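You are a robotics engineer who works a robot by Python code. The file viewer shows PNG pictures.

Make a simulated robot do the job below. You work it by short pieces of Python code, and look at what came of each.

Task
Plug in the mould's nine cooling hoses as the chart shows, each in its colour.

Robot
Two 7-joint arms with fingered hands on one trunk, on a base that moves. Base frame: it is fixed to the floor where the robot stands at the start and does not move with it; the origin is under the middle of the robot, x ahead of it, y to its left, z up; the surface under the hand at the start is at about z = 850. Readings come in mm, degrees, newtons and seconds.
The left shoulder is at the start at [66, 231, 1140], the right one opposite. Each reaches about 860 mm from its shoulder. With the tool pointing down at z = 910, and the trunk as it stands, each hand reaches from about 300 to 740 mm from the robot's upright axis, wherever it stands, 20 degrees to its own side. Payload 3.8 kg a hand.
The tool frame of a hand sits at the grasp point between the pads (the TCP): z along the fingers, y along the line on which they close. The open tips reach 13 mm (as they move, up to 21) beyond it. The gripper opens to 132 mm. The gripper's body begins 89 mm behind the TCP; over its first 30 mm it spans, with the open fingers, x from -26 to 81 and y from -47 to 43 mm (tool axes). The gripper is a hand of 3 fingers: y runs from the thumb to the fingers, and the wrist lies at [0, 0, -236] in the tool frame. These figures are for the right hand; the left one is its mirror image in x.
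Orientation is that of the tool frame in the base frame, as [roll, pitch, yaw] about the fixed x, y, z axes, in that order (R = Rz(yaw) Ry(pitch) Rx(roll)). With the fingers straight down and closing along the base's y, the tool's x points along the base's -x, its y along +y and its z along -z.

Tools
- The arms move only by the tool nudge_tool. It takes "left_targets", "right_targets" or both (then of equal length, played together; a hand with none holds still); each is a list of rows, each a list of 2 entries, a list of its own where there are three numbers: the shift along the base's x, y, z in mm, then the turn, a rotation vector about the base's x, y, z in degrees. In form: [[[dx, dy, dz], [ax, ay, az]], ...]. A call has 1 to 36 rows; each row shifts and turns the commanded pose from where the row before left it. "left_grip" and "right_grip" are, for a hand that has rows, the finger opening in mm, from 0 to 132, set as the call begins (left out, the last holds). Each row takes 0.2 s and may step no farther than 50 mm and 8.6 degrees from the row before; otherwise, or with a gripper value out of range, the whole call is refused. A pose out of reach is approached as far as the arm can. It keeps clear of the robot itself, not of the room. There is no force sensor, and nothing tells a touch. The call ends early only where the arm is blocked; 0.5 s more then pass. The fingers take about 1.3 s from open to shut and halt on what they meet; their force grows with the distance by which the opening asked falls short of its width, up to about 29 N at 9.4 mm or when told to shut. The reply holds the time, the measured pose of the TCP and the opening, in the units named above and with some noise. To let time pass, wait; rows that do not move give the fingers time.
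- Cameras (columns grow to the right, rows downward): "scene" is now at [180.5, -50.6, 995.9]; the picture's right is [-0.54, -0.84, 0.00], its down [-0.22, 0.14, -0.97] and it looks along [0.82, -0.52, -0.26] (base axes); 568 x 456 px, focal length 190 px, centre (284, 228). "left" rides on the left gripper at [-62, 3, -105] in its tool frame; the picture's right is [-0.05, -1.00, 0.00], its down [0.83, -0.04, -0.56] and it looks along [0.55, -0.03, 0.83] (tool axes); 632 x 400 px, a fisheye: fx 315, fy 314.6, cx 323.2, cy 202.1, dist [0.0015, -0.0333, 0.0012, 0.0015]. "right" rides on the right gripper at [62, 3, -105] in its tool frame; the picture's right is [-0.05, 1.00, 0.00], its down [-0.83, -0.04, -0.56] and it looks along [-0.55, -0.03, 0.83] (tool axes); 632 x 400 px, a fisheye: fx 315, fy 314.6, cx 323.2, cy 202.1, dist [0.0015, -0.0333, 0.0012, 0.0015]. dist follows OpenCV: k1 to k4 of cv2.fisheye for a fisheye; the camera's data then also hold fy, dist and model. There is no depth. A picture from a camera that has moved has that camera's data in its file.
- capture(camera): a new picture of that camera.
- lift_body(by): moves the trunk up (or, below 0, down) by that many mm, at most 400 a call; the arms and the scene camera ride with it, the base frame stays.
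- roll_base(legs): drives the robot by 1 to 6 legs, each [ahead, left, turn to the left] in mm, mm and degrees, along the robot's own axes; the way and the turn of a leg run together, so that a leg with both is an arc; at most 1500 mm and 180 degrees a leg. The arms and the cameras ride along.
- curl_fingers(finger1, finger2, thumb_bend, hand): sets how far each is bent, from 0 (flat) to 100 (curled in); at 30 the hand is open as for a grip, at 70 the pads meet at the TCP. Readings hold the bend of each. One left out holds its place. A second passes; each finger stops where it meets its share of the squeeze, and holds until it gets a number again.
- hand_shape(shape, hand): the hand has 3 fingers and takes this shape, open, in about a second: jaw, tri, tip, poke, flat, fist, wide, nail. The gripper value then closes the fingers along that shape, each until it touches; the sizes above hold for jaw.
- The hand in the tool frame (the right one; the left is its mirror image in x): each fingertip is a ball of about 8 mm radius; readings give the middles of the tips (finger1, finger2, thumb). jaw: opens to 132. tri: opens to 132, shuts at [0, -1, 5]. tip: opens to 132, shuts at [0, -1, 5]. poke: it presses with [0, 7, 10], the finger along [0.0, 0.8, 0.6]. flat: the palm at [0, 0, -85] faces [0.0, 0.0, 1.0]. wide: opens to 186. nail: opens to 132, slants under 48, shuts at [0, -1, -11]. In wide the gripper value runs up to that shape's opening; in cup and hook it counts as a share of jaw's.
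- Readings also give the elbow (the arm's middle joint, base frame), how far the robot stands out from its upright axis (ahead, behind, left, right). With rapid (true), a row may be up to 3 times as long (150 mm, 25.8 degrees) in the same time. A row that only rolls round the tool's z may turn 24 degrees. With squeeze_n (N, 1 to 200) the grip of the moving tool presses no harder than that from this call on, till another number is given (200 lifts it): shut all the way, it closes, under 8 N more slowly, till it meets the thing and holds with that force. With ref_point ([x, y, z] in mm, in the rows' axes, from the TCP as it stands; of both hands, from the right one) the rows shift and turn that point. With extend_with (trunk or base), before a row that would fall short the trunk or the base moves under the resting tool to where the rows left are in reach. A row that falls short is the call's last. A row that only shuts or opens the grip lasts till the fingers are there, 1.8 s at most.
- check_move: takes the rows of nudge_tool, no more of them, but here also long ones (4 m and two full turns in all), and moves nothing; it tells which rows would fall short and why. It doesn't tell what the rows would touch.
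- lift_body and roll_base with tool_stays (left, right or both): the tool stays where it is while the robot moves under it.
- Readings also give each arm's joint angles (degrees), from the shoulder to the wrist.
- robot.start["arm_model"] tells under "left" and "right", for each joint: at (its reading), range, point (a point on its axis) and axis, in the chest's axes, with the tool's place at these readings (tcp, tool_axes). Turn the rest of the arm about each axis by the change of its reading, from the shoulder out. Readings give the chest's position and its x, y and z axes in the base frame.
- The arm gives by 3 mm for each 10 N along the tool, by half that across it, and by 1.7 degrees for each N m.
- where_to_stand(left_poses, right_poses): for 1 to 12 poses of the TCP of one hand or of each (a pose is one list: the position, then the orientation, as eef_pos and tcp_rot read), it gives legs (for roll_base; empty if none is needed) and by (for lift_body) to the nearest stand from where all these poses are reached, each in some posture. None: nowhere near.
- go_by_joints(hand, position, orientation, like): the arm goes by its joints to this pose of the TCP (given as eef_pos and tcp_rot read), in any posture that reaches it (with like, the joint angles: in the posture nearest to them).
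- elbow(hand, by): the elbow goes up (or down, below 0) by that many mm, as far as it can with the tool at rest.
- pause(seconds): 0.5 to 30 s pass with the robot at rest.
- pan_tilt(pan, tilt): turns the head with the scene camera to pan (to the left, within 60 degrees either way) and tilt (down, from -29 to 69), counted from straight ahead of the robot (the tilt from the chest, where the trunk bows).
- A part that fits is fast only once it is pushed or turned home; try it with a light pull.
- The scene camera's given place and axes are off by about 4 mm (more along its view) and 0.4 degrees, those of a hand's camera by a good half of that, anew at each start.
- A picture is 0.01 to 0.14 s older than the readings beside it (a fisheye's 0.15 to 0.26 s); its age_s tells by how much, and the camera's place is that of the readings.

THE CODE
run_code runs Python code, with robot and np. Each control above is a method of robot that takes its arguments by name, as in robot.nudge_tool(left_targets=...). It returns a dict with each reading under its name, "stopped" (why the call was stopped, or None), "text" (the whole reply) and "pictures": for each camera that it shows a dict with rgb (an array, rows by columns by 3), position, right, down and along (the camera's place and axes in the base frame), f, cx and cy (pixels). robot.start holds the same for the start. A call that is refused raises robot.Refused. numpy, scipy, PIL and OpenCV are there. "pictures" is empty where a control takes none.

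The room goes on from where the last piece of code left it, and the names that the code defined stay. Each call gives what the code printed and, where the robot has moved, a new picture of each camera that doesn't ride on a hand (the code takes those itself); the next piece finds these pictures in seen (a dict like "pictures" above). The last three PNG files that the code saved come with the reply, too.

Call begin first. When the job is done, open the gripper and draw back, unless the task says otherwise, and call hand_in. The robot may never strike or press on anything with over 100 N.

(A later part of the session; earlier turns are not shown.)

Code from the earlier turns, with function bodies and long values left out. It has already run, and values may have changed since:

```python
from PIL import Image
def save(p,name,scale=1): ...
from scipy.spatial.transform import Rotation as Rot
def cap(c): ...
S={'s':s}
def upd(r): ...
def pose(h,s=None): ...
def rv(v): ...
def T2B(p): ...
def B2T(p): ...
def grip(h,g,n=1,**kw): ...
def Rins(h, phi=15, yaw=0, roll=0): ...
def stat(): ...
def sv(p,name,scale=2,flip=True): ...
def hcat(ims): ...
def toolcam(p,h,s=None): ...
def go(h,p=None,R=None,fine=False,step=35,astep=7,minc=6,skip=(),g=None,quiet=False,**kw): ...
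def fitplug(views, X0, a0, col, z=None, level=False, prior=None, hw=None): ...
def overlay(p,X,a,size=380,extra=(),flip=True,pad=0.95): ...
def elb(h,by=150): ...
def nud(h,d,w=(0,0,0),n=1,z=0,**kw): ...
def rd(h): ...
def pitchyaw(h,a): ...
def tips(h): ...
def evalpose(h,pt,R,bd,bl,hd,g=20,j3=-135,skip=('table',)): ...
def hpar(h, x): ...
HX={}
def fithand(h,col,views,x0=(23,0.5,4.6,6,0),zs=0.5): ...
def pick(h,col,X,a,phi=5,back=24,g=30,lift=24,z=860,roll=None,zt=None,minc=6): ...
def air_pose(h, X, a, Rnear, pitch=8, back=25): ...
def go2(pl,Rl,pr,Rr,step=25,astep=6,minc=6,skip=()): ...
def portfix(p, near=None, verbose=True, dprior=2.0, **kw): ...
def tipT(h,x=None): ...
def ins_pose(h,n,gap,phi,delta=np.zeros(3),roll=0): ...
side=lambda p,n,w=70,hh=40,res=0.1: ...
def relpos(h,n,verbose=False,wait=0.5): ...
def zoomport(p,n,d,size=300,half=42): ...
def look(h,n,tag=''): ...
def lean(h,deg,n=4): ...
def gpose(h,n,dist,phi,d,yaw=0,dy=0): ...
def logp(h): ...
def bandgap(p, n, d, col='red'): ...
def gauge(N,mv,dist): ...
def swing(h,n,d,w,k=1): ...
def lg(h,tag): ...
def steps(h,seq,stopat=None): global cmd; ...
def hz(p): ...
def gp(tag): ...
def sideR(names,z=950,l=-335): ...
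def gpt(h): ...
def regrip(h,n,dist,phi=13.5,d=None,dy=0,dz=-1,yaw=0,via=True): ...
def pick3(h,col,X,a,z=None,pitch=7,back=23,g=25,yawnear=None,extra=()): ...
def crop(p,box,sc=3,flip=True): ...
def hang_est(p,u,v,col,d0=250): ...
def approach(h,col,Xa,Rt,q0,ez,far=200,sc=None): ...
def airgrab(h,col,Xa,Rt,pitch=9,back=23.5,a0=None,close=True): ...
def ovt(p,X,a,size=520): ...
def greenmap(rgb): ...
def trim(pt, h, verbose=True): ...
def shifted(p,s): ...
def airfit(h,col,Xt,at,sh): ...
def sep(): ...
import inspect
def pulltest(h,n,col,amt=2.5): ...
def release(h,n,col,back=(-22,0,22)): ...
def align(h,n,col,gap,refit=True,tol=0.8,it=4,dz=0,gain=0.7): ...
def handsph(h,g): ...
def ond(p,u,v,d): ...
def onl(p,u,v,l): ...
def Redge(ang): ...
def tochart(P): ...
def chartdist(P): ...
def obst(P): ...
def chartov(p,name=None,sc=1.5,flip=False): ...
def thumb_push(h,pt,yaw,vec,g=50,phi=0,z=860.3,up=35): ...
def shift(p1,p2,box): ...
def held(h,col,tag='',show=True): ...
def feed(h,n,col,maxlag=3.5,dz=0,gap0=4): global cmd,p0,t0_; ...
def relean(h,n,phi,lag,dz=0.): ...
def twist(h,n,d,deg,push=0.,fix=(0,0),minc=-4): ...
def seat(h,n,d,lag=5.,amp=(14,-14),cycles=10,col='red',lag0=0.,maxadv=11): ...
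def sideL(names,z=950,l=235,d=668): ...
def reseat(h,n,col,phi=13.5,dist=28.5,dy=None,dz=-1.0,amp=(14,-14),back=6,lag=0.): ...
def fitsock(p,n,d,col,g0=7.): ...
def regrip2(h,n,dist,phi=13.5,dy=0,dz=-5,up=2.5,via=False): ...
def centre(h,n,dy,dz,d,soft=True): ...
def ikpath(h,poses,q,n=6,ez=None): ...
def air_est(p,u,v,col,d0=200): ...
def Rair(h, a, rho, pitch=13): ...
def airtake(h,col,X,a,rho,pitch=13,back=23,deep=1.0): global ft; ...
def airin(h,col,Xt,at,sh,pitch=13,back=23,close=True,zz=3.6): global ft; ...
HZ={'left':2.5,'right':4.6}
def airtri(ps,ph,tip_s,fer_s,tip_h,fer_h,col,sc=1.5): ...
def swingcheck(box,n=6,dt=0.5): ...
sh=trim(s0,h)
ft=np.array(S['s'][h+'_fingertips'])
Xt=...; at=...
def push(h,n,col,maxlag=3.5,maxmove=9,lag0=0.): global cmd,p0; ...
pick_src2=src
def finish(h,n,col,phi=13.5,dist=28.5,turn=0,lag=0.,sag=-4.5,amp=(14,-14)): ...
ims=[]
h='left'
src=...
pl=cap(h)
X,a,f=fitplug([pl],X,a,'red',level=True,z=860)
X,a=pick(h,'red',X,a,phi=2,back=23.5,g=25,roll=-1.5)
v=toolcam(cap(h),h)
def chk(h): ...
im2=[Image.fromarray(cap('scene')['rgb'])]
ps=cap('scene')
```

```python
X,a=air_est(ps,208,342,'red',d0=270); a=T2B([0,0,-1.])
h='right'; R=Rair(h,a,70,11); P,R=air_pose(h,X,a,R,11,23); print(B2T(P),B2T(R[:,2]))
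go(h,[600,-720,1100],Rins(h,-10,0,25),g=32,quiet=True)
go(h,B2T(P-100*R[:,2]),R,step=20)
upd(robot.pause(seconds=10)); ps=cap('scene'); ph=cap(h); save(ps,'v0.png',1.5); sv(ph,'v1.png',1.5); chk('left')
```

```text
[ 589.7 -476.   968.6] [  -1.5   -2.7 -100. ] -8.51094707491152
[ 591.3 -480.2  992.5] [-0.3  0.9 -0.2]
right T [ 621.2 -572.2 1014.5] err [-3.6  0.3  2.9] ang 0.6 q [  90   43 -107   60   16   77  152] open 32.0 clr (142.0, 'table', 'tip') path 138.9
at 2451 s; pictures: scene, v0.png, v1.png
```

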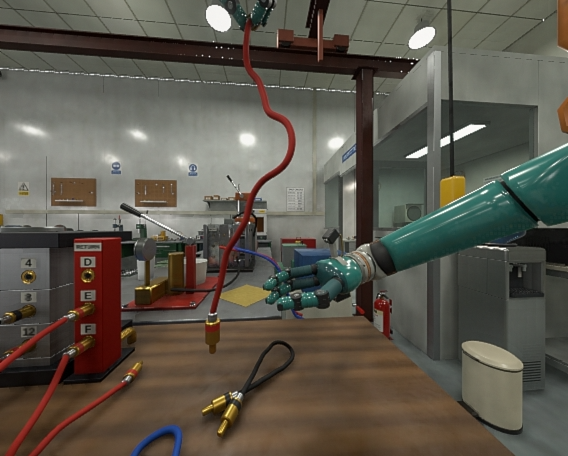

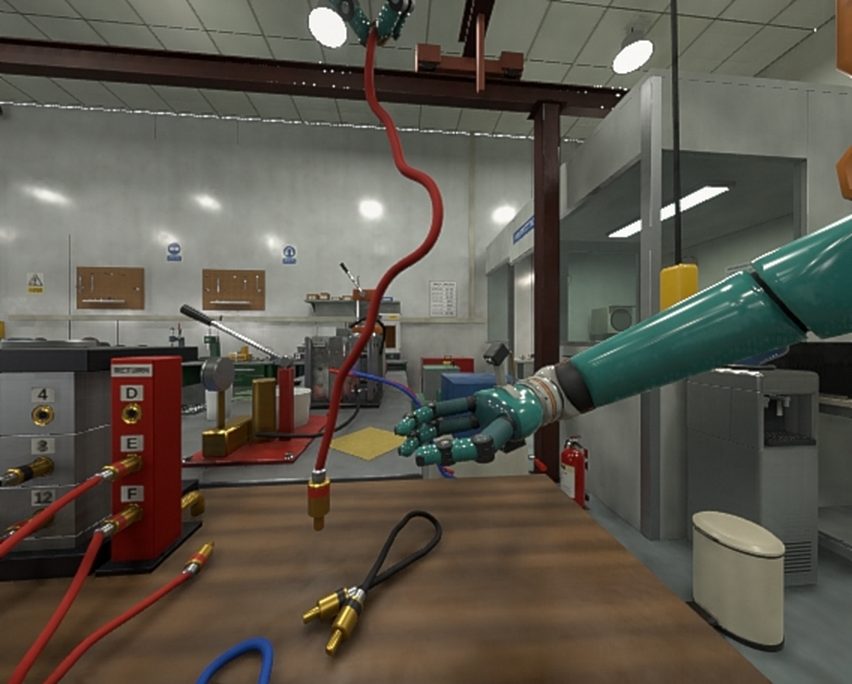

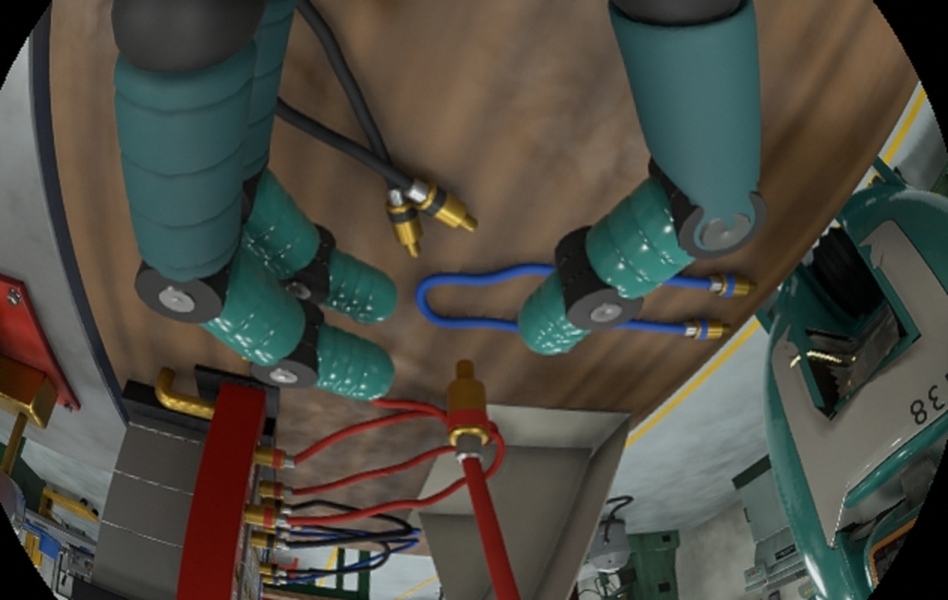

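```python
def airgo(h,col,X,a,rho,pitch=11,back=23,zz=3.6,wait=6):
    global ft,sh,Xt,at
    R=Rair(h,a,rho,pitch); P,R=air_pose(h,X,a,R,pitch,back); go(h,B2T(P-35*R[:,2]),R,step=8,astep=3,g=32); upd(robot.pause(seconds=wait))
    s0=toolcam(cap('scene'),h); sh=trim(s0,h); vt=toolcam(cap(h),h); P_,R_=pose(h)
    Xt,at,f=fitplug([shifted(s0,sh),vt],R_.T@(X-P_),R_.T@a,col); print('tool',Xt,np.round(pitchyaw(h,at),1),f)
    ft=np.array(S['s'][h+'_fingertips']); hcat([ovt(shifted(s0,sh),Xt,at,400),ovt(vt,Xt,at,400)]).save('v1.png')
    if f<-9: Xt,at=airin(h,col,Xt,at,sh,pitch=pitch,back=back,zz=zz)
X,a=airtri(ps,ph,(213,353),(212,318),(464,361),(469,447),'red')
airgo(h,'red',X,a,70); chk('left')
```

```text
[0.3, 0.5] [0.4, 0.7] 46.6
[ 586.7 -482.4  970.1] [  -0.3   -0.3 -100. ] -15.505102057743237
right T [ 604.1 -521.9 1002. ] err [ 4.1 -3.   1.2] ang 0.1 q [  91   40 -107   65   18   69  151] open 32.0 clr (129.2, 'table', 'tip') path 127.9
trim -0.75 0.0 1.13
tool [-23.6  -2.4  45.1] [10.9 -0.2] -15.782836288697277
off [-3.4  0.6 -2. ] [10.9  0.5] -11.8
off [2.  1.5 0.2] [10.6  0.4] -13.3
off [-0.4 -1.  -0.9] [10.4  0. ] -12.6
right [ 589.6 -486.3  992.9] [-178.2, -78.9, 87.3] open 0.0 [[11.9, 5.6, 4.8], [-11.7, 5.3, 4.6], [0.2, -5.9, 3.7]]
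right in hand: back 10.8 y 12.5 z 3.1 pitch 15.9 yaw 8.2 f 7.0
at 2475 s; pictures: scene, v1.png, v0.png
```

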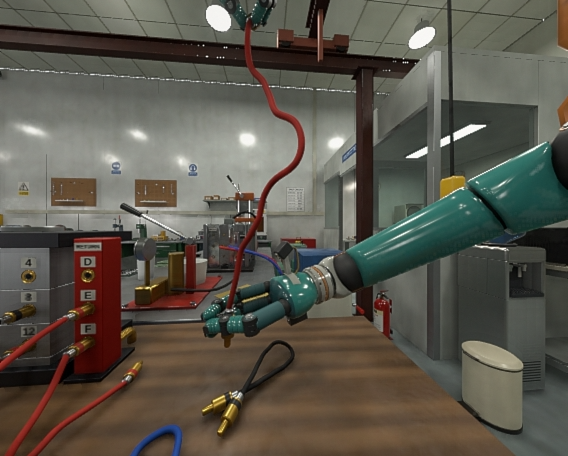

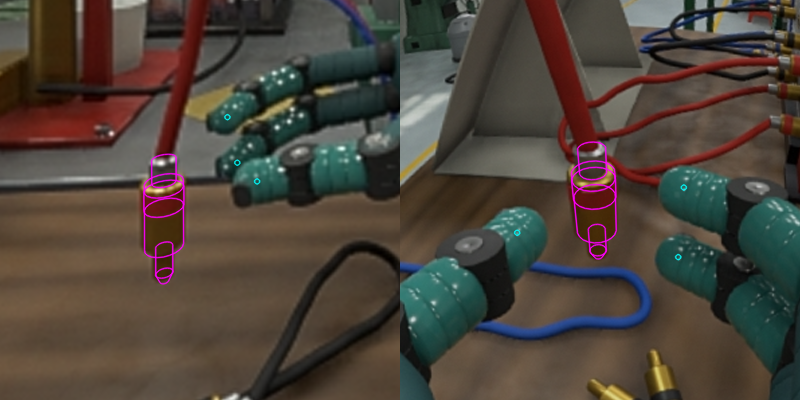

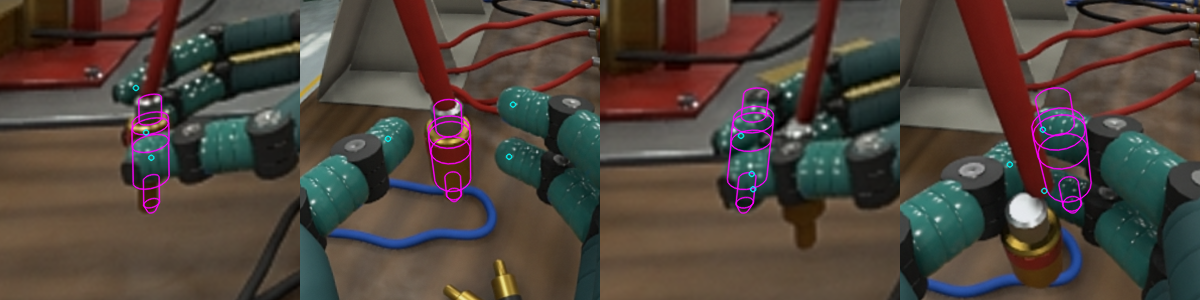

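```python
P_,R_=pose(h); Xw=P_+R_@Xt; aw=R_@at
grip(h,36,n=5); go(h,B2T(P_-35*R_[:,2]),step=8,quiet=True); upd(robot.pause(seconds=15))
airgo(h,'red',Xw,aw,70,pitch=9,back=23,zz=4.5,wait=3); chk('left')
```

```text
right T [ 600.1 -520.8  997.7] err [-1.2  0.  -1. ] ang 0.3 q [  90   41 -106   67   18   67  150] open 29.5 clr (124.4, 'table', 'box') path 125.0
trim -0.25 1.25 1.11
tool [-20.5   1.8  43.9] [11.1  0.3] -17.206845183532252
off [-1.2  0.3 -1.3] [10.1  0.1] -12.4
off [ 2.1 -0.8 -1.3] [10.5  0.7] -13.0
off [-0.3  0.2  0.6] [11.   0.3] -12.0
right [ 589.6 -491.2  995.2] [-177.8, -80.0, 86.3] open 12.3 [[11.6, 11.9, 5.7], [-12.3, 14.3, 4.7], [0.0, -13.7, 2.9]]
right in hand: back 24.5 y 3.3 z 7.3 pitch 13.7 yaw -2.9 f -11.3
at 2511 s; pictures: scene, v1.png, v0.png
```

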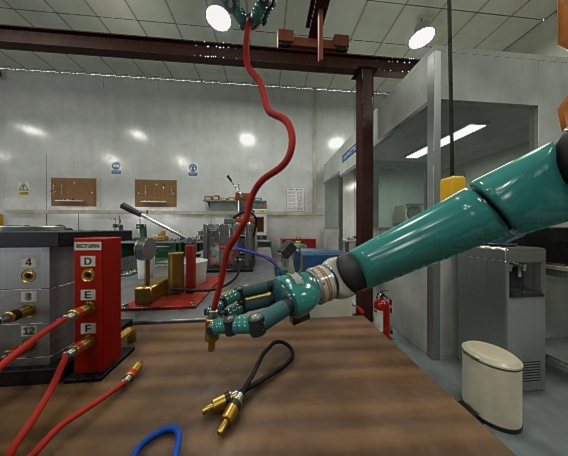

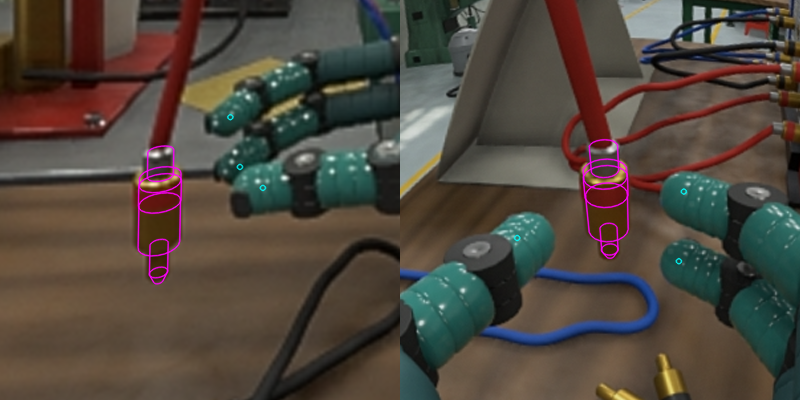

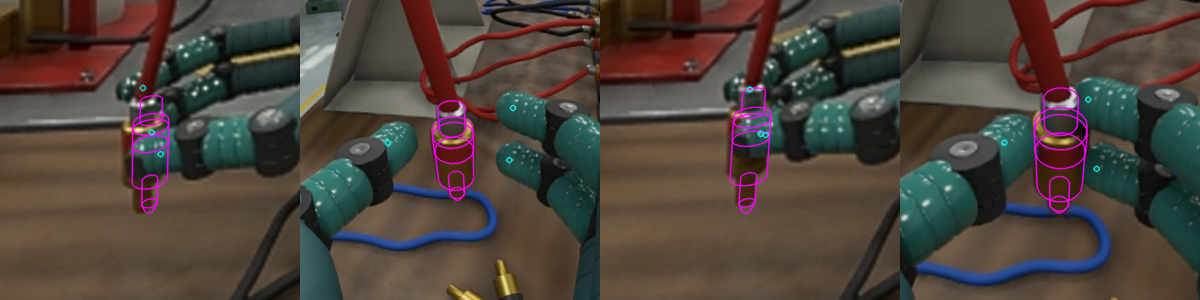

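```python
def twofit(h,col,x0):
    upd(robot.pause(seconds=0.4)); vt=toolcam(cap(h),h); s0=toolcam(cap('scene'),h); st_=shifted(s0,sh)
    Xh,ah=fithand(h,col,[vt,st_],x0=x0,zs=2); global ft; ft=np.array(S['s'][h+'_fingertips']); ims.extend([ovt(st_,Xh,ah,250),ovt(vt,Xh,ah,250)]); return HX[h]
def airfix(h,col,back=23,zz=4.2,tries=4):
    for i in range(tries):
        x=HX[h].copy(); sg=-1 if h=='right' else 1
        grip(h,24,n=3); P_,R_=pose(h); mv=R_@np.array([sg*np.clip(x[0]-back,-3,3)*0.8,0,np.clip(x[2]-zz,-3,3)*0.8]); nud(h,B2T(mv),n=2); upd(robot.pause(seconds=5))
        grip(h,0,n=8,squeeze_n=5); x=twofit(h,col,(back,0,4.6,10,0)); print(S['s'][h+'_opening'])
        if S['s'][h+'_opening']<7: print('missed'); return False
        if abs(x[2]-zz)<1.2 and abs(x[0]-back)<1.8:
            grip(h,0,n=4,squeeze_n=200); x=twofit(h,col,x); rd(h); HZ[h]=x[2]; return True
    return False
ims=[]; ok=airfix(h,'red'); hcat(ims[-6:]).save('v0.png'); chk('left')
```

```text
Traceback (most recent call last):
  File "code265", line 13, in <module>
    ims=[]; ok=airfix(h,'red'); hcat(ims[-6:]).save('v0.png'); chk('left')
               ~~~~~~^^^^^^^^^
  File "code265", line 8, in airfix
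    grip(h,0,n=8,squeeze_n=5); x=twofit(h,col,(back,0,4.6,10,0)); print(S['s'][h+'_opening'])
                                 ~~~~~~^^^^^^^^^^^^^^^^^^^^^^^^^
  File "code265", line 2, in twofit
    upd(robot.pause(seconds=0.4)); vt=toolcam(cap(h),h); s0=toolcam(cap('scene'),h); st_=shifted(s0,sh)
        ~~~~~~~~~~~^^^^^^^^^^^^^
Refused: 0.4 is not a number from 0.5 to 30
at 2520 s; pictures: scene
```

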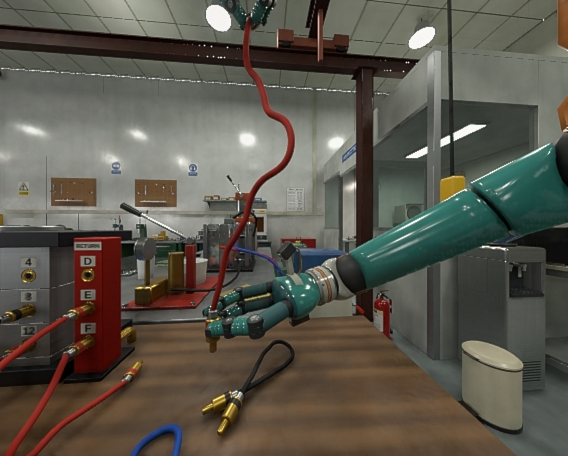

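```python
exec(inspect.getsource(twofit).replace('seconds=0.4','seconds=0.5'))
ims=[]; x=twofit(h,'red',(23,0,4.6,10,0)); print(S['s'][h+'_opening'])
if abs(x[2]-4.2)<1.2 and abs(x[0]-23)<1.8:
    grip(h,0,n=4,squeeze_n=200); x=twofit(h,'red',x); rd(h); HZ[h]=x[2]
else: ok=airfix(h,'red')
hcat(ims[-6:]).save('v0.png'); chk('left')
```

```text
right in hand: back 23.3 y 2.3 z 5.1 pitch 9.9 yaw -5.0 f -13.2
12.1
right in hand: back 24.1 y 2.7 z 5.0 pitch 10.8 yaw -4.8 f -12.9
right [ 590.1 -489.4  993.5] [-177.8, -80.0, 86.3] open 11.3 [[12.2, 13.1, 4.9], [-12.0, 13.6, 5.1], [0.7, -13.0, 3.7]]
at 2522 s; pictures: scene, v0.png
```

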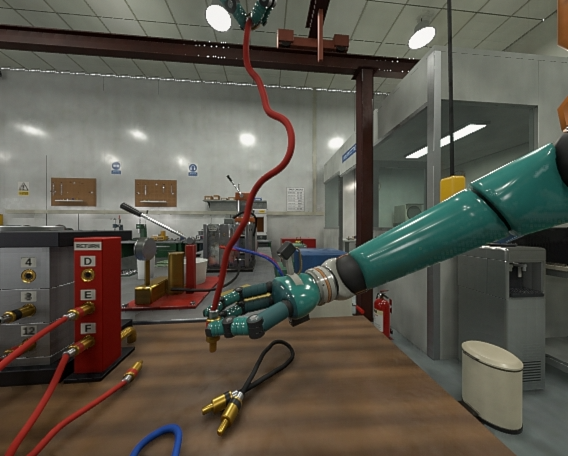

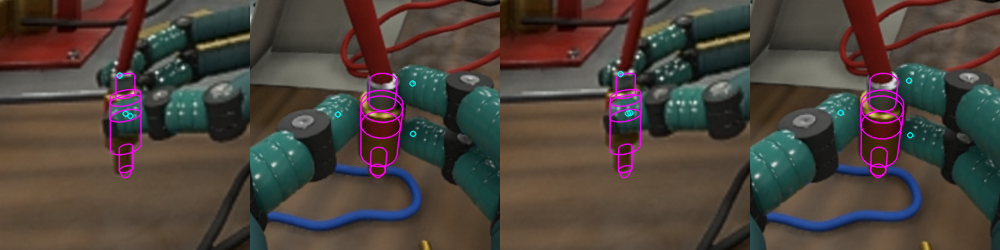

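```python
go2([600,-450,1330],Rins('left',30,-10),[610,-620,1090],Rins('right',-25,0,30),step=15,astep=4); chk('left'); chk('right')
go2([600,-440,1220],Rins('left',15,0),[610,-680,1220],Rins('right',15,0),step=15,astep=4); chk('left'); chk('right')
go2([600,-480,1110],Rins('left',-25,0,-25),[610,-660,1350],Rins('right',32,8),step=15,astep=4); chk('left'); chk('right')
RL=Rair('left',T2B([0.3,0,-0.954]),-60,4)
go2([585,-585,1030],RL,[615,-600,1450],Rins('right',45,15),step=15,astep=4); chk('left'); chk('right')
save(cap('scene'),'v0.png',1.5)
```

```text
left T [ 600.4 -449.4 1330.9] q [ 152   58 -107   90  -59   76  137] open 13.9 clr (200.4, 'other px', 'tip')
right T [ 606.6 -618.3 1091.7] q [ 113   44 -108   62  -20   88  112] open 11.3 clr (200.4, 'other tip', 'px')
left T [ 597.5 -441.5 1220.6] q [ 144   54 -111   93  -55   77  146] open 13.9 clr (131.5, 'other mj', 'mj')
right T [ 610.6 -680.8 1220. ] q [ 150   54 -123   91  -48   72  137] open 11.3 clr (131.5, 'other mj', 'mj')
left T [ 601.6 -479.7 1111.4] q [ 114   44 -102   62  -26   92  119] open 13.9 clr (140.3, 'chart', 'upper')
right T [ 612.8 -660.  1348.3] q [ 155   59 -110   88  -59   76  135] open 11.3 clr (200.9, 'other px', 'tip')
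Traceback (most recent call last):
  File "code267", line 5, in <module>
    go2([585,-585,1030],RL,[615,-600,1450],Rins('right',45,15),step=15,astep=4); chk('left'); chk('right')
    ~~~^^^^^^^^^^^^^^^^^^^^^^^^^^^^^^^^^^^^^^^^^^^^^^^^^^^^^^^^^^^^^^^^^^^^^^^^
  File "code64", line 16, in go2
    if worst[0]<minc: raise RuntimeError('too near: %s'%(worst,))
                      ^^^^^^^^^^^^^^^^^^^^^^^^^^^^^^^^^^^^^^^^^^^
RuntimeError: too near: (0.7, 'chart', 'fore', 'left')
at 2534 s; pictures: scene
```

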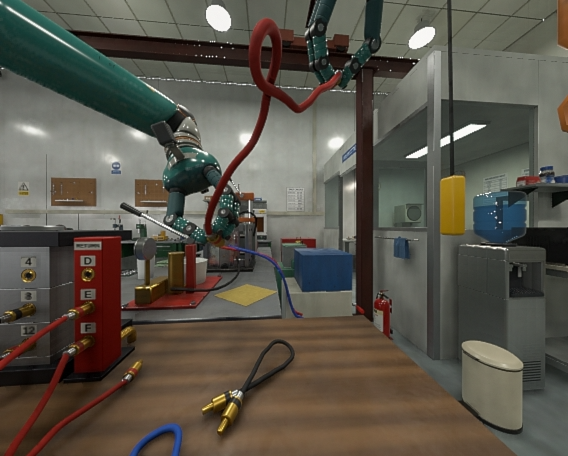

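```python
import inspect
ps=cap('scene'); pl=cap('left'); pr=cap('right')
stat()
```

```text
t 2534.3 base [ 133.8 -548.8   -0.2] chest [ 112.2 -545.1 1183.2]
  left [ 601.6 -479.7 1111.4] q [114.3, 43.8, -101.9, 61.9, -26.2, 91.8, 119.4] elbow [ 443.5 -232.4 1317.4] open 13.9 clear 200
  right [ 612.8 -660.  1348.3] q [154.8, 58.9, -109.9, 87.8, -58.9, 75.6, 134.9] elbow [ 291.6 -895.  1477. ] open 11.3 clear 553
at 2534 s; pictures: none, as the robot has not moved
```

```python
sv(ps,'s.png',2); sv(pl,'l.png',1.5); sv(pr,'r.png',1.5)
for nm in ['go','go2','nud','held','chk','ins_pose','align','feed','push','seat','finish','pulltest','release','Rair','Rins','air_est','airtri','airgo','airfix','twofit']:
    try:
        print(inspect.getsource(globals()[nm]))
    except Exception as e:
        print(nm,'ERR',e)
```

```text
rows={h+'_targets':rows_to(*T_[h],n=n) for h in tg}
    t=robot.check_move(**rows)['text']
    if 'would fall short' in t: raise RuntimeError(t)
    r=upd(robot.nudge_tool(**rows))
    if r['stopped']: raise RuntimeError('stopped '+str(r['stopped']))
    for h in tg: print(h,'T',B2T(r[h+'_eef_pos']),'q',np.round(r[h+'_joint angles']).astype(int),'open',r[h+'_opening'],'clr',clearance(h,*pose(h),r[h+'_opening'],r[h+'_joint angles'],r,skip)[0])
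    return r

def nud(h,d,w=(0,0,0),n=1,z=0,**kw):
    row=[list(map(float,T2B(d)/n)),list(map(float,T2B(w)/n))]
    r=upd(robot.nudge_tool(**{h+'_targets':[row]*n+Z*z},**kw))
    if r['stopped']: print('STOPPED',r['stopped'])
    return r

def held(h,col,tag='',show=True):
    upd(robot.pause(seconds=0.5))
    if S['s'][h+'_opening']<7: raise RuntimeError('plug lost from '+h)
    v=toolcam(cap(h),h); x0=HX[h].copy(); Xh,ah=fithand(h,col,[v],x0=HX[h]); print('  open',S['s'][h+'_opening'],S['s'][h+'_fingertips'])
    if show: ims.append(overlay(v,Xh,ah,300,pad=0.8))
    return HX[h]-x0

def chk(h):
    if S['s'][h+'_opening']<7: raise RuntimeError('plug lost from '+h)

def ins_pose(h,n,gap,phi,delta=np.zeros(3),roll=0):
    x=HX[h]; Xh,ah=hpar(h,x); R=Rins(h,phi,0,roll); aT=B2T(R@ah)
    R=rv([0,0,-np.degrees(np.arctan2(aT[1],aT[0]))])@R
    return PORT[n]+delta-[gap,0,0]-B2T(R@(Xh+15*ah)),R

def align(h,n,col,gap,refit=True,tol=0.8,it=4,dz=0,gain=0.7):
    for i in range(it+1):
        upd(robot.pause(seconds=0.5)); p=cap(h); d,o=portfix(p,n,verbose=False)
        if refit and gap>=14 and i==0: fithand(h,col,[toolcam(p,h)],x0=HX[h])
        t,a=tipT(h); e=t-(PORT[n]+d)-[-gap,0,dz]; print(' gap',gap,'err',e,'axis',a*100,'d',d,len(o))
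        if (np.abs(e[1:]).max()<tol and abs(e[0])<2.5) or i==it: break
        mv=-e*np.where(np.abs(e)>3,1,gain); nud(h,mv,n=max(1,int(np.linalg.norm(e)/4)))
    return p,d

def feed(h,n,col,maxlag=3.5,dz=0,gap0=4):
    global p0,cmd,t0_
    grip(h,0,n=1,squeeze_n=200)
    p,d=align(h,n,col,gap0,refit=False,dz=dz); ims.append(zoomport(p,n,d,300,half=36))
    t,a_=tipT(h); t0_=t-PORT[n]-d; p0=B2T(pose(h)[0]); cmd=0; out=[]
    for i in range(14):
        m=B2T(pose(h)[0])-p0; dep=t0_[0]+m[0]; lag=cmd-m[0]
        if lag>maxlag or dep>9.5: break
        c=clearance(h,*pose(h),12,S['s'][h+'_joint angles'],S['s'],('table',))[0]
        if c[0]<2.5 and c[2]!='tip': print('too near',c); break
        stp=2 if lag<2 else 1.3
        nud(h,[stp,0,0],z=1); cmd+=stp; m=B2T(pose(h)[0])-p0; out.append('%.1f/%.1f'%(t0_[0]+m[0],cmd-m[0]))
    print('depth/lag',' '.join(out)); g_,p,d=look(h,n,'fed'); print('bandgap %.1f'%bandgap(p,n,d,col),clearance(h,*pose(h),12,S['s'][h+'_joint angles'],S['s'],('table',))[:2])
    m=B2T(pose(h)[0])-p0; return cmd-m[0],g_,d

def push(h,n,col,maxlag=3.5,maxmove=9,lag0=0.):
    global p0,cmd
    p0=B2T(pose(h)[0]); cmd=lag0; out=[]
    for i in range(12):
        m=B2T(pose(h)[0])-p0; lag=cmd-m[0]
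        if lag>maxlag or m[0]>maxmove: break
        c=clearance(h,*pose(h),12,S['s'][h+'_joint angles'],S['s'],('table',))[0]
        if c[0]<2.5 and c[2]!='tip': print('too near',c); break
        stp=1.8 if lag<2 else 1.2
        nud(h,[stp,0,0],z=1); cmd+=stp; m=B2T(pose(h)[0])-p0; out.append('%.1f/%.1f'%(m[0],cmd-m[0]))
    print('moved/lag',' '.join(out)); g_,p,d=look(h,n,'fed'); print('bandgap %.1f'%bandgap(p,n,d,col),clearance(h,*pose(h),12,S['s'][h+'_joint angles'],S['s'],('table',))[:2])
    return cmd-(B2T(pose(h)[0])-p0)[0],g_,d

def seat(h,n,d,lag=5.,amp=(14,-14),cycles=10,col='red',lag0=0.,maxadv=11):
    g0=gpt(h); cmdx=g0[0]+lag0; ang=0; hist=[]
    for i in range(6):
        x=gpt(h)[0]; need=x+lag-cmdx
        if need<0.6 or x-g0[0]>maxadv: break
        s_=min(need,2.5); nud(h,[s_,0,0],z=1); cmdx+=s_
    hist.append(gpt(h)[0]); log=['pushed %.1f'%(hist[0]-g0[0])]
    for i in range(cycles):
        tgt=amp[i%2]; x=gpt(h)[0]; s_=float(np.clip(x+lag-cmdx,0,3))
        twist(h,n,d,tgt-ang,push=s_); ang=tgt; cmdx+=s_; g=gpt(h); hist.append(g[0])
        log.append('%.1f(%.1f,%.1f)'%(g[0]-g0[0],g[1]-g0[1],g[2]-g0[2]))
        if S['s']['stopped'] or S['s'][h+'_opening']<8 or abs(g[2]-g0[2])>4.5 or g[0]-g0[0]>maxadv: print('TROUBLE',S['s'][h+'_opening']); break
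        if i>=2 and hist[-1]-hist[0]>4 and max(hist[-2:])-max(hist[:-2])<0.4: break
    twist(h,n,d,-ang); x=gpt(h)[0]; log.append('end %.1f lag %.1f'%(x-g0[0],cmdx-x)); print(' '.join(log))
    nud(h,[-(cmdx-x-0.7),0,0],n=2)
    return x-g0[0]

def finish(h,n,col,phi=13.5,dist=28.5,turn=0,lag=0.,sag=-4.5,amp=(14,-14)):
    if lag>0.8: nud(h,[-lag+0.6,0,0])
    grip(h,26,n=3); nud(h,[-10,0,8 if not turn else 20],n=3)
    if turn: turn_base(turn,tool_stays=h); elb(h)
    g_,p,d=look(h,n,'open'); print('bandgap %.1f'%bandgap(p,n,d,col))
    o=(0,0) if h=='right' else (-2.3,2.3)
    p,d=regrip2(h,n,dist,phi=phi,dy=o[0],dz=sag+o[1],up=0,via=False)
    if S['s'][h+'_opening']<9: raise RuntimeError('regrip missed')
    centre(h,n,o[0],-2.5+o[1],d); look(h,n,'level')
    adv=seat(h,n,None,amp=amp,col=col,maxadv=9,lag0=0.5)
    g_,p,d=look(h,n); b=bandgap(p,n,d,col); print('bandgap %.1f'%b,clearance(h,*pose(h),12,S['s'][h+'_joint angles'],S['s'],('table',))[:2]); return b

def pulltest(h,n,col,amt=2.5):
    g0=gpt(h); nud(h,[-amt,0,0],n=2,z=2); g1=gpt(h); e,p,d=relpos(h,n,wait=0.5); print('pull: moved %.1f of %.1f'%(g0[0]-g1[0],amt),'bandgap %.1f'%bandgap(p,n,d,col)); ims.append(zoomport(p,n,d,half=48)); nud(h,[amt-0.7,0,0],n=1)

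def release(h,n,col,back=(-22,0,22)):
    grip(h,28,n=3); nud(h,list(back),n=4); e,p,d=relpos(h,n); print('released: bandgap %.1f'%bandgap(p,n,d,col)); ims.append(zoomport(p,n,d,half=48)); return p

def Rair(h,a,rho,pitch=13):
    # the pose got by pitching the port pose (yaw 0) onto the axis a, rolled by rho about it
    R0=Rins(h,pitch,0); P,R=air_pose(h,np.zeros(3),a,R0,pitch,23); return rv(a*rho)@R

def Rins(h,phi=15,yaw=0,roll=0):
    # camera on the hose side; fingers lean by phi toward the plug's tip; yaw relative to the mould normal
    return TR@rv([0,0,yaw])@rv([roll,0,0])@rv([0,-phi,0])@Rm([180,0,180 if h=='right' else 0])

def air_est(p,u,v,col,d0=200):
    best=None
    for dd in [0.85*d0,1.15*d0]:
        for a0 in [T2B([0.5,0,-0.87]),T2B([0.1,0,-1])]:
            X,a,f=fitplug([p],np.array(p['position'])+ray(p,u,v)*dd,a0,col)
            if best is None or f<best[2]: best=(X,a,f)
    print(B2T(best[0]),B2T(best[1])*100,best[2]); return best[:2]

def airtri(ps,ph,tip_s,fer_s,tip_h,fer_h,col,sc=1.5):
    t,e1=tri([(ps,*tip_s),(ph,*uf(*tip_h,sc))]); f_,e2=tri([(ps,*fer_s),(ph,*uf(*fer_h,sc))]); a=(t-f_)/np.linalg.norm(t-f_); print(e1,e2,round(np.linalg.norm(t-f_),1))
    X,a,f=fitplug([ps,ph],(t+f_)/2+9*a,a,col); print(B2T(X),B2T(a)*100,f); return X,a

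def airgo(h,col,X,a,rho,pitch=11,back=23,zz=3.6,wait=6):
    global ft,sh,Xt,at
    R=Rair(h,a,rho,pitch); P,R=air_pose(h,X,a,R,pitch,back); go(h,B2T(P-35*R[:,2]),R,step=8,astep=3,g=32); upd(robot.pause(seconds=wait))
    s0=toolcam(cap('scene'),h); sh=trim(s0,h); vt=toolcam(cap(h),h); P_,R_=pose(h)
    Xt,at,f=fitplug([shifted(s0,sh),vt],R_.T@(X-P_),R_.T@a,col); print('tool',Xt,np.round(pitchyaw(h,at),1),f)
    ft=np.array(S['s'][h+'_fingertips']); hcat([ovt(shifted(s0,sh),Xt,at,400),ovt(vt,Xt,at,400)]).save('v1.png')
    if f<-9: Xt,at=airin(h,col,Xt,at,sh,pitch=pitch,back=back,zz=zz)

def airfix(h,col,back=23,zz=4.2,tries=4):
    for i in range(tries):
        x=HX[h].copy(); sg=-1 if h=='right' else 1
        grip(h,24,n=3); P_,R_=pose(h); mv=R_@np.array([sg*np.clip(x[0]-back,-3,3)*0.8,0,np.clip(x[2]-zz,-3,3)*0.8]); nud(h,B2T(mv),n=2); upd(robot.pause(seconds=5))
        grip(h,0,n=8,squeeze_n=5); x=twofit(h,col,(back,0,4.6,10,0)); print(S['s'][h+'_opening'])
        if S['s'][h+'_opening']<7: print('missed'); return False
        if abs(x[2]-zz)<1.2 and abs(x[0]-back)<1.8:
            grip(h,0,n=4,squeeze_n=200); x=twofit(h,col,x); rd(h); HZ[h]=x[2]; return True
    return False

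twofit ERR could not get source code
at 2534 s; pictures: s.png, l.png, r.png
```

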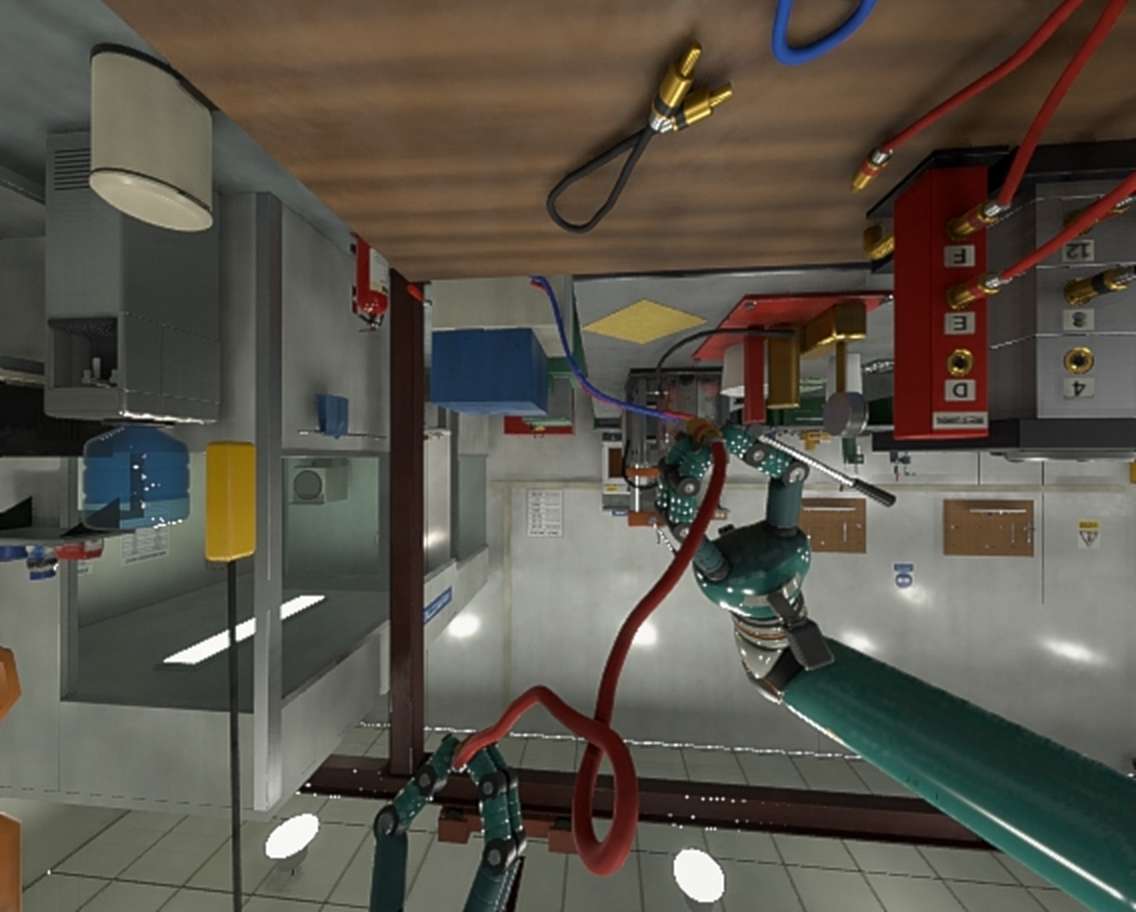

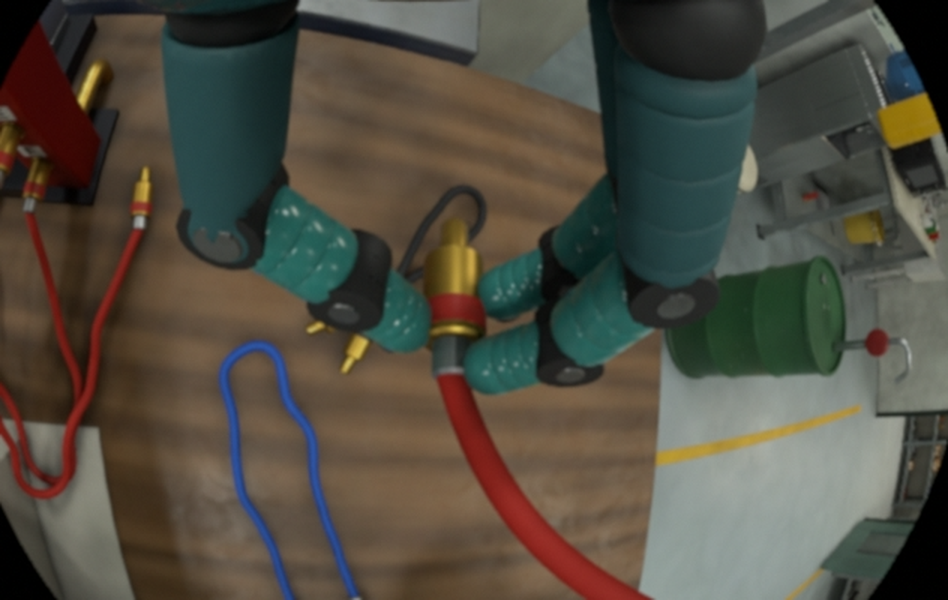

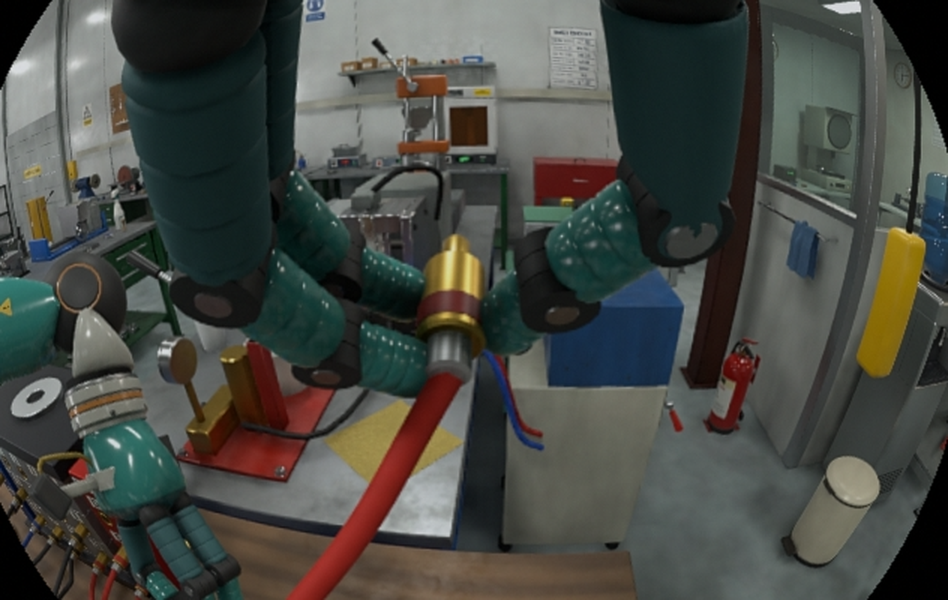

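```python
a_dn=T2B([0.25,0,-0.97]); a_dn/=np.linalg.norm(a_dn)
for rho in [-30,-40,-50,-60]:
    for pt in [(585,-585,1030),(600,-560,1050),(620,-600,1050),(560,-620,1030)]:
        R=Rair('left',a_dn,rho,4)
        print(rho,pt,evalpose('left',np.array(pt,float),R,134,-548,0), B2T(R[:,2])*100)
```

```text
-30 (585, -585, 1030) None [-81.9 -49.9 -28.3]
-30 (600, -560, 1050) None [-81.9 -49.9 -28.3]
-30 (620, -600, 1050) None [-81.9 -49.9 -28.3]
-30 (560, -620, 1030) None [-81.9 -49.9 -28.3]
-40 (585, -585, 1030) (-10, [95, 17, -111, 26, 11, 108, 145]) [-72.3 -64.1 -25.8]
-40 (600, -560, 1050) None [-72.3 -64.1 -25.8]
-40 (620, -600, 1050) None [-72.3 -64.1 -25.8]
-40 (560, -620, 1030) (25, [102, 18, -123, 41, 23, 99, 140]) [-72.3 -64.1 -25.8]
-50 (585, -585, 1030) (31, [103, 26, -127, 50, 29, 92, 135]) [-60.4 -76.4 -22.8]
-50 (600, -560, 1050) (36, [102, 28, -126, 46, 27, 97, 138]) [-60.4 -76.4 -22.8]
-50 (620, -600, 1050) (-11, [94, 18, -106, 23, 12, 103, 149]) [-60.4 -76.4 -22.8]
-50 (560, -620, 1030) (42, [107, 25, -130, 59, 34, 86, 132]) [-60.4 -76.4 -22.8]
-60 (585, -585, 1030) (41, [106, 32, -132, 65, 38, 81, 128]) [-46.6 -86.4 -19.2]
-60 (600, -560, 1050) (51, [106, 35, -131, 62, 36, 85, 131]) [-46.6 -86.4 -19.2]
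-60 (620, -600, 1050) (39, [104, 28, -128, 51, 36, 86, 136]) [-46.6 -86.4 -19.2]
-60 (560, -620, 1030) (42, [110, 30, -133, 72, 43, 75, 125]) [-46.6 -86.4 -19.2]
at 2534 s; pictures: none, as the robot has not moved
```

```python
elb('left',120)
Rl=Rair('left',a_dn,-63,4)
p0,R0_=pose('left'); Rmid=rv(Rot.from_matrix(Rl@R0_.T).as_rotvec(degrees=True)*0.55)@R0_
go2(np.array([595,-530,1090.]),Rmid,np.array([615,-620,1410.]),Rins('right',40,8),step=15,astep=4)
elb('left',120); chk('left'); chk('right')
ps=cap('scene'); sv(ps,'s.png',1.5,flip=False)
```

```text
left elbow [ 429.6 -295.9 1377.3] q [ 129   34 -140   60    5   88  100] None
left T [ 595.9 -528.9 1087.1] q [ 111   38 -122   57   12   89  126] open 13.8 clr (100.4, 'red', 'fore')
right T [ 616.3 -621.3 1408.6] q [ 156   54 -104   81  -63   78  137] open 11.2 clr (229.5, 'other cam', 'tip')
left elbow [ 456.1 -300.8 1317.9] q [ 119   30 -146   57   32   93  115] None
at 2539 s; pictures: scene, s.png
```

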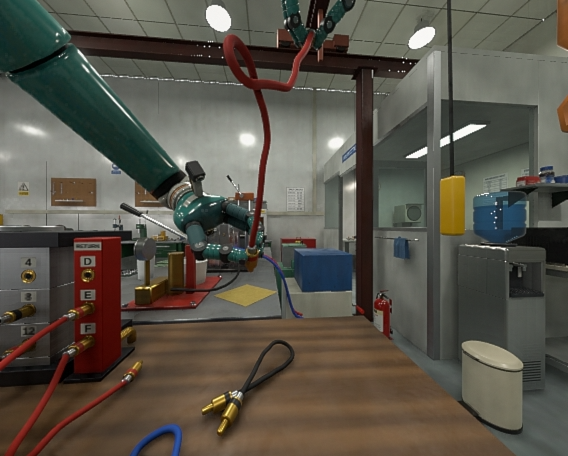

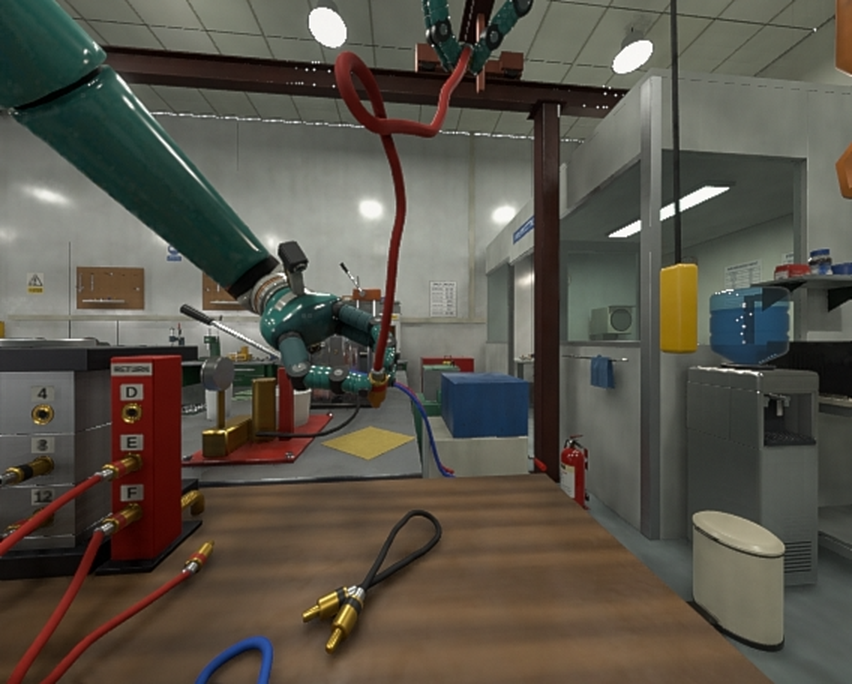

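```python
go2(np.array([580,-570,1030.]),Rl,np.array([615,-600,1450.]),Rins('right',42,8),step=12,astep=4)
elb('left',120); chk('left'); chk('right')
ps=cap('scene'); sv(ps,'s.png',1.5,flip=False)
```

```text
left T [ 578.2 -569.8 1026.2] q [ 104   37 -129   70   36   77  127] open 13.8 clr (32.3, 'chart', 'fore')
right T [ 614.5 -600.  1450.1] q [ 157   49 -102   71  -62   81  134] open 11.2 clr (320.6, 'other cam', 'tip')
left elbow [ 468.9 -274.6 1266. ] q [ 109   32 -140   69   46   82  122] None
at 2543 s; pictures: scene, s.png
```

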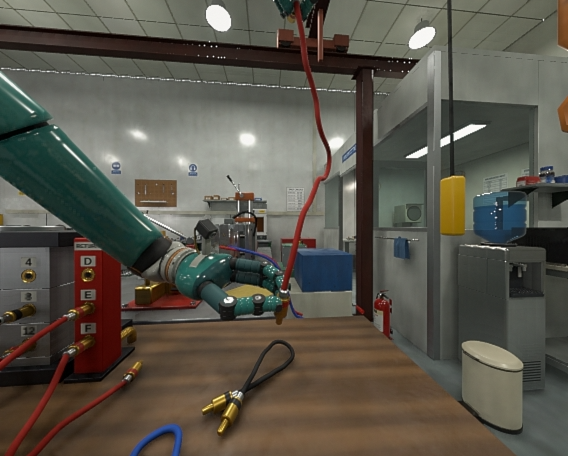

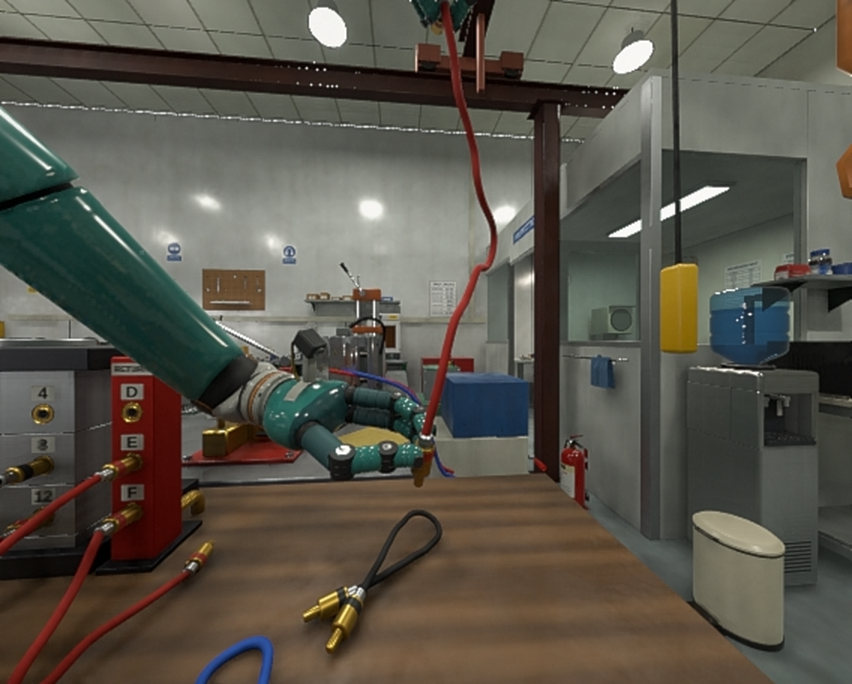

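```python
grip('left',70,n=5)
nud('right',[-20,-40,0],n=8)
elb('left',100)
upd(robot.pause(seconds=8)); chk('right')
ps=cap('scene'); ph=cap('left'); sv(ps,'s.png',2,flip=False); sv(ph,'l.png',1.5); stat()
```

```text
left elbow [ 467.8 -290.8 1269.9] q [ 111   29 -146   69   52   85  119] None
t 2556.1 base [ 133.8 -548.8   -0.2] chest [ 110.6 -544.4 1184.3]
  left [ 578.7 -569.1 1028.3] q [110.7, 29.3, -146.0, 68.8, 52.1, 84.7, 119.3] elbow [ 467.8 -290.8 1269.9] open 70.2 clear 97
  right [ 593.8 -638.9 1449.8] q [155.2, 56.8, -96.5, 79.2, -66.5, 84.1, 135.8] elbow [ 289.4 -879.6 1487.4] open 11.2 clear 566
at 2556 s; pictures: scene, s.png, l.png
```

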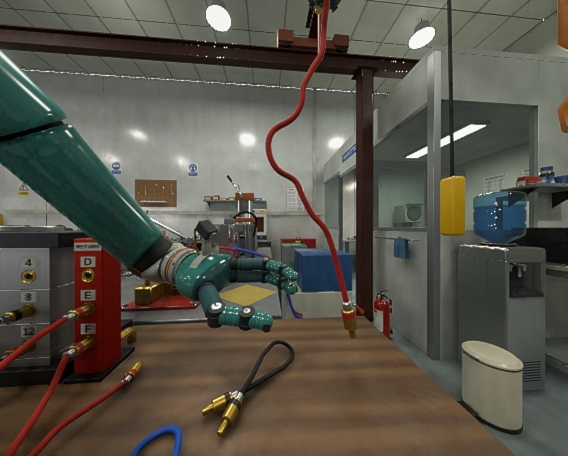

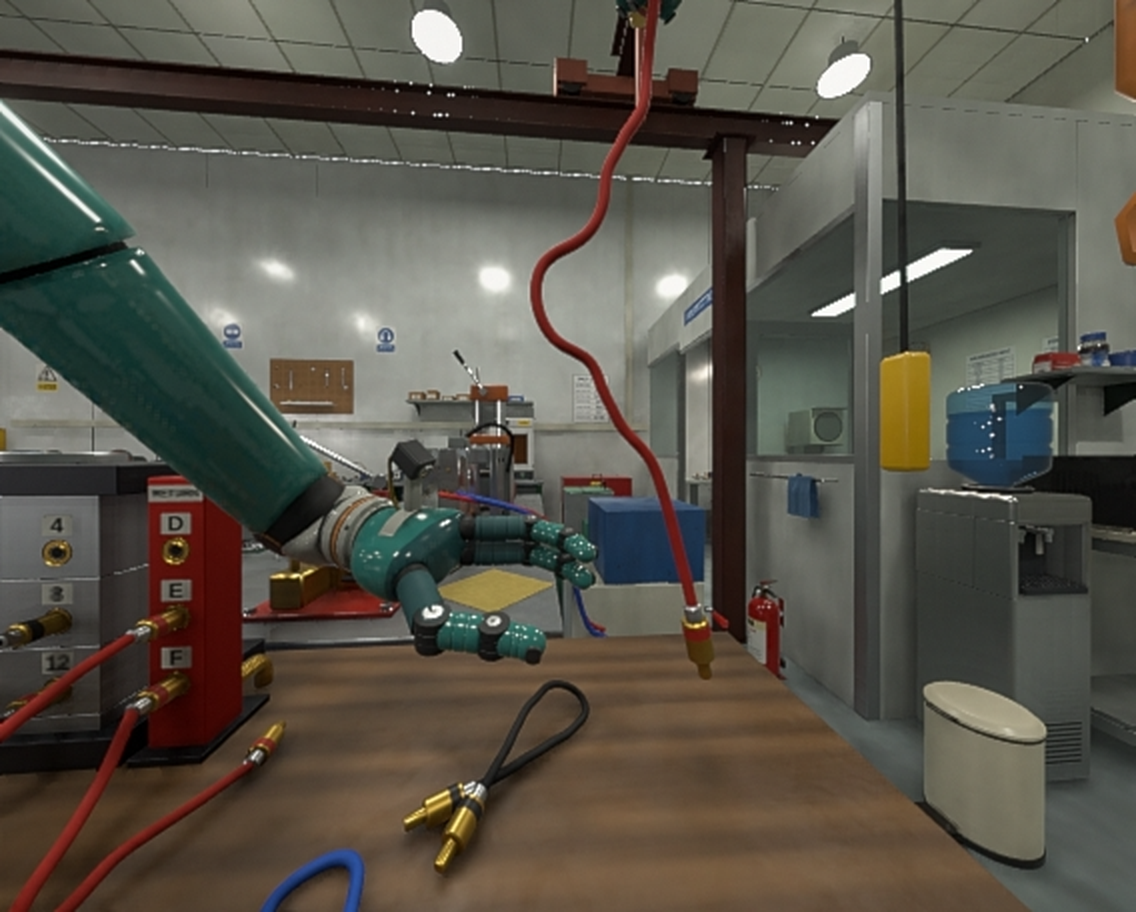

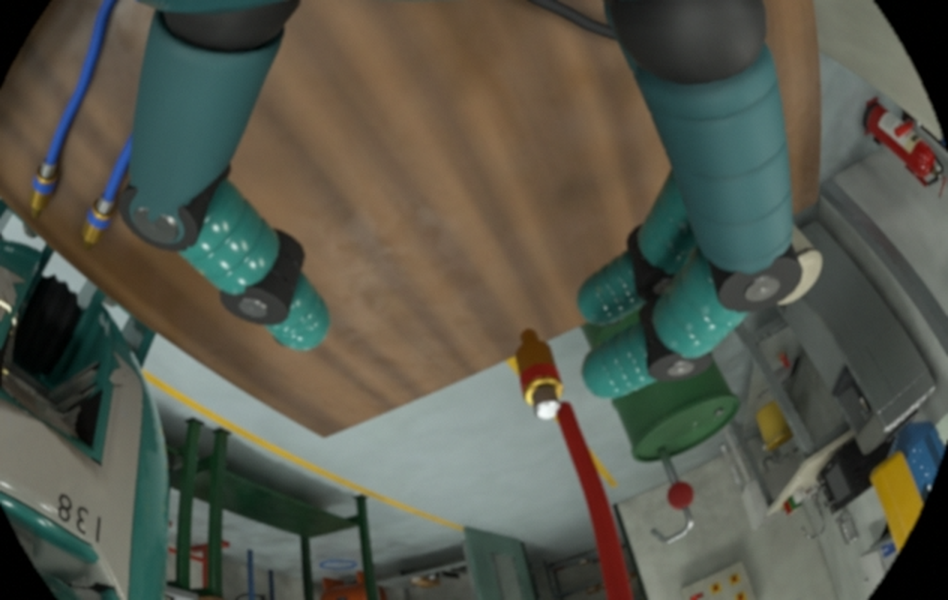

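```python
nud('right',[6,12,20],n=10)
upd(robot.pause(seconds=20)); chk('right')
ps=cap('scene'); ph=cap('left'); sv(ps,'s.png',2,flip=False); sv(ph,'l.png',1.5)
```

```text
at 2581 s; pictures: scene, s.png, l.png
```

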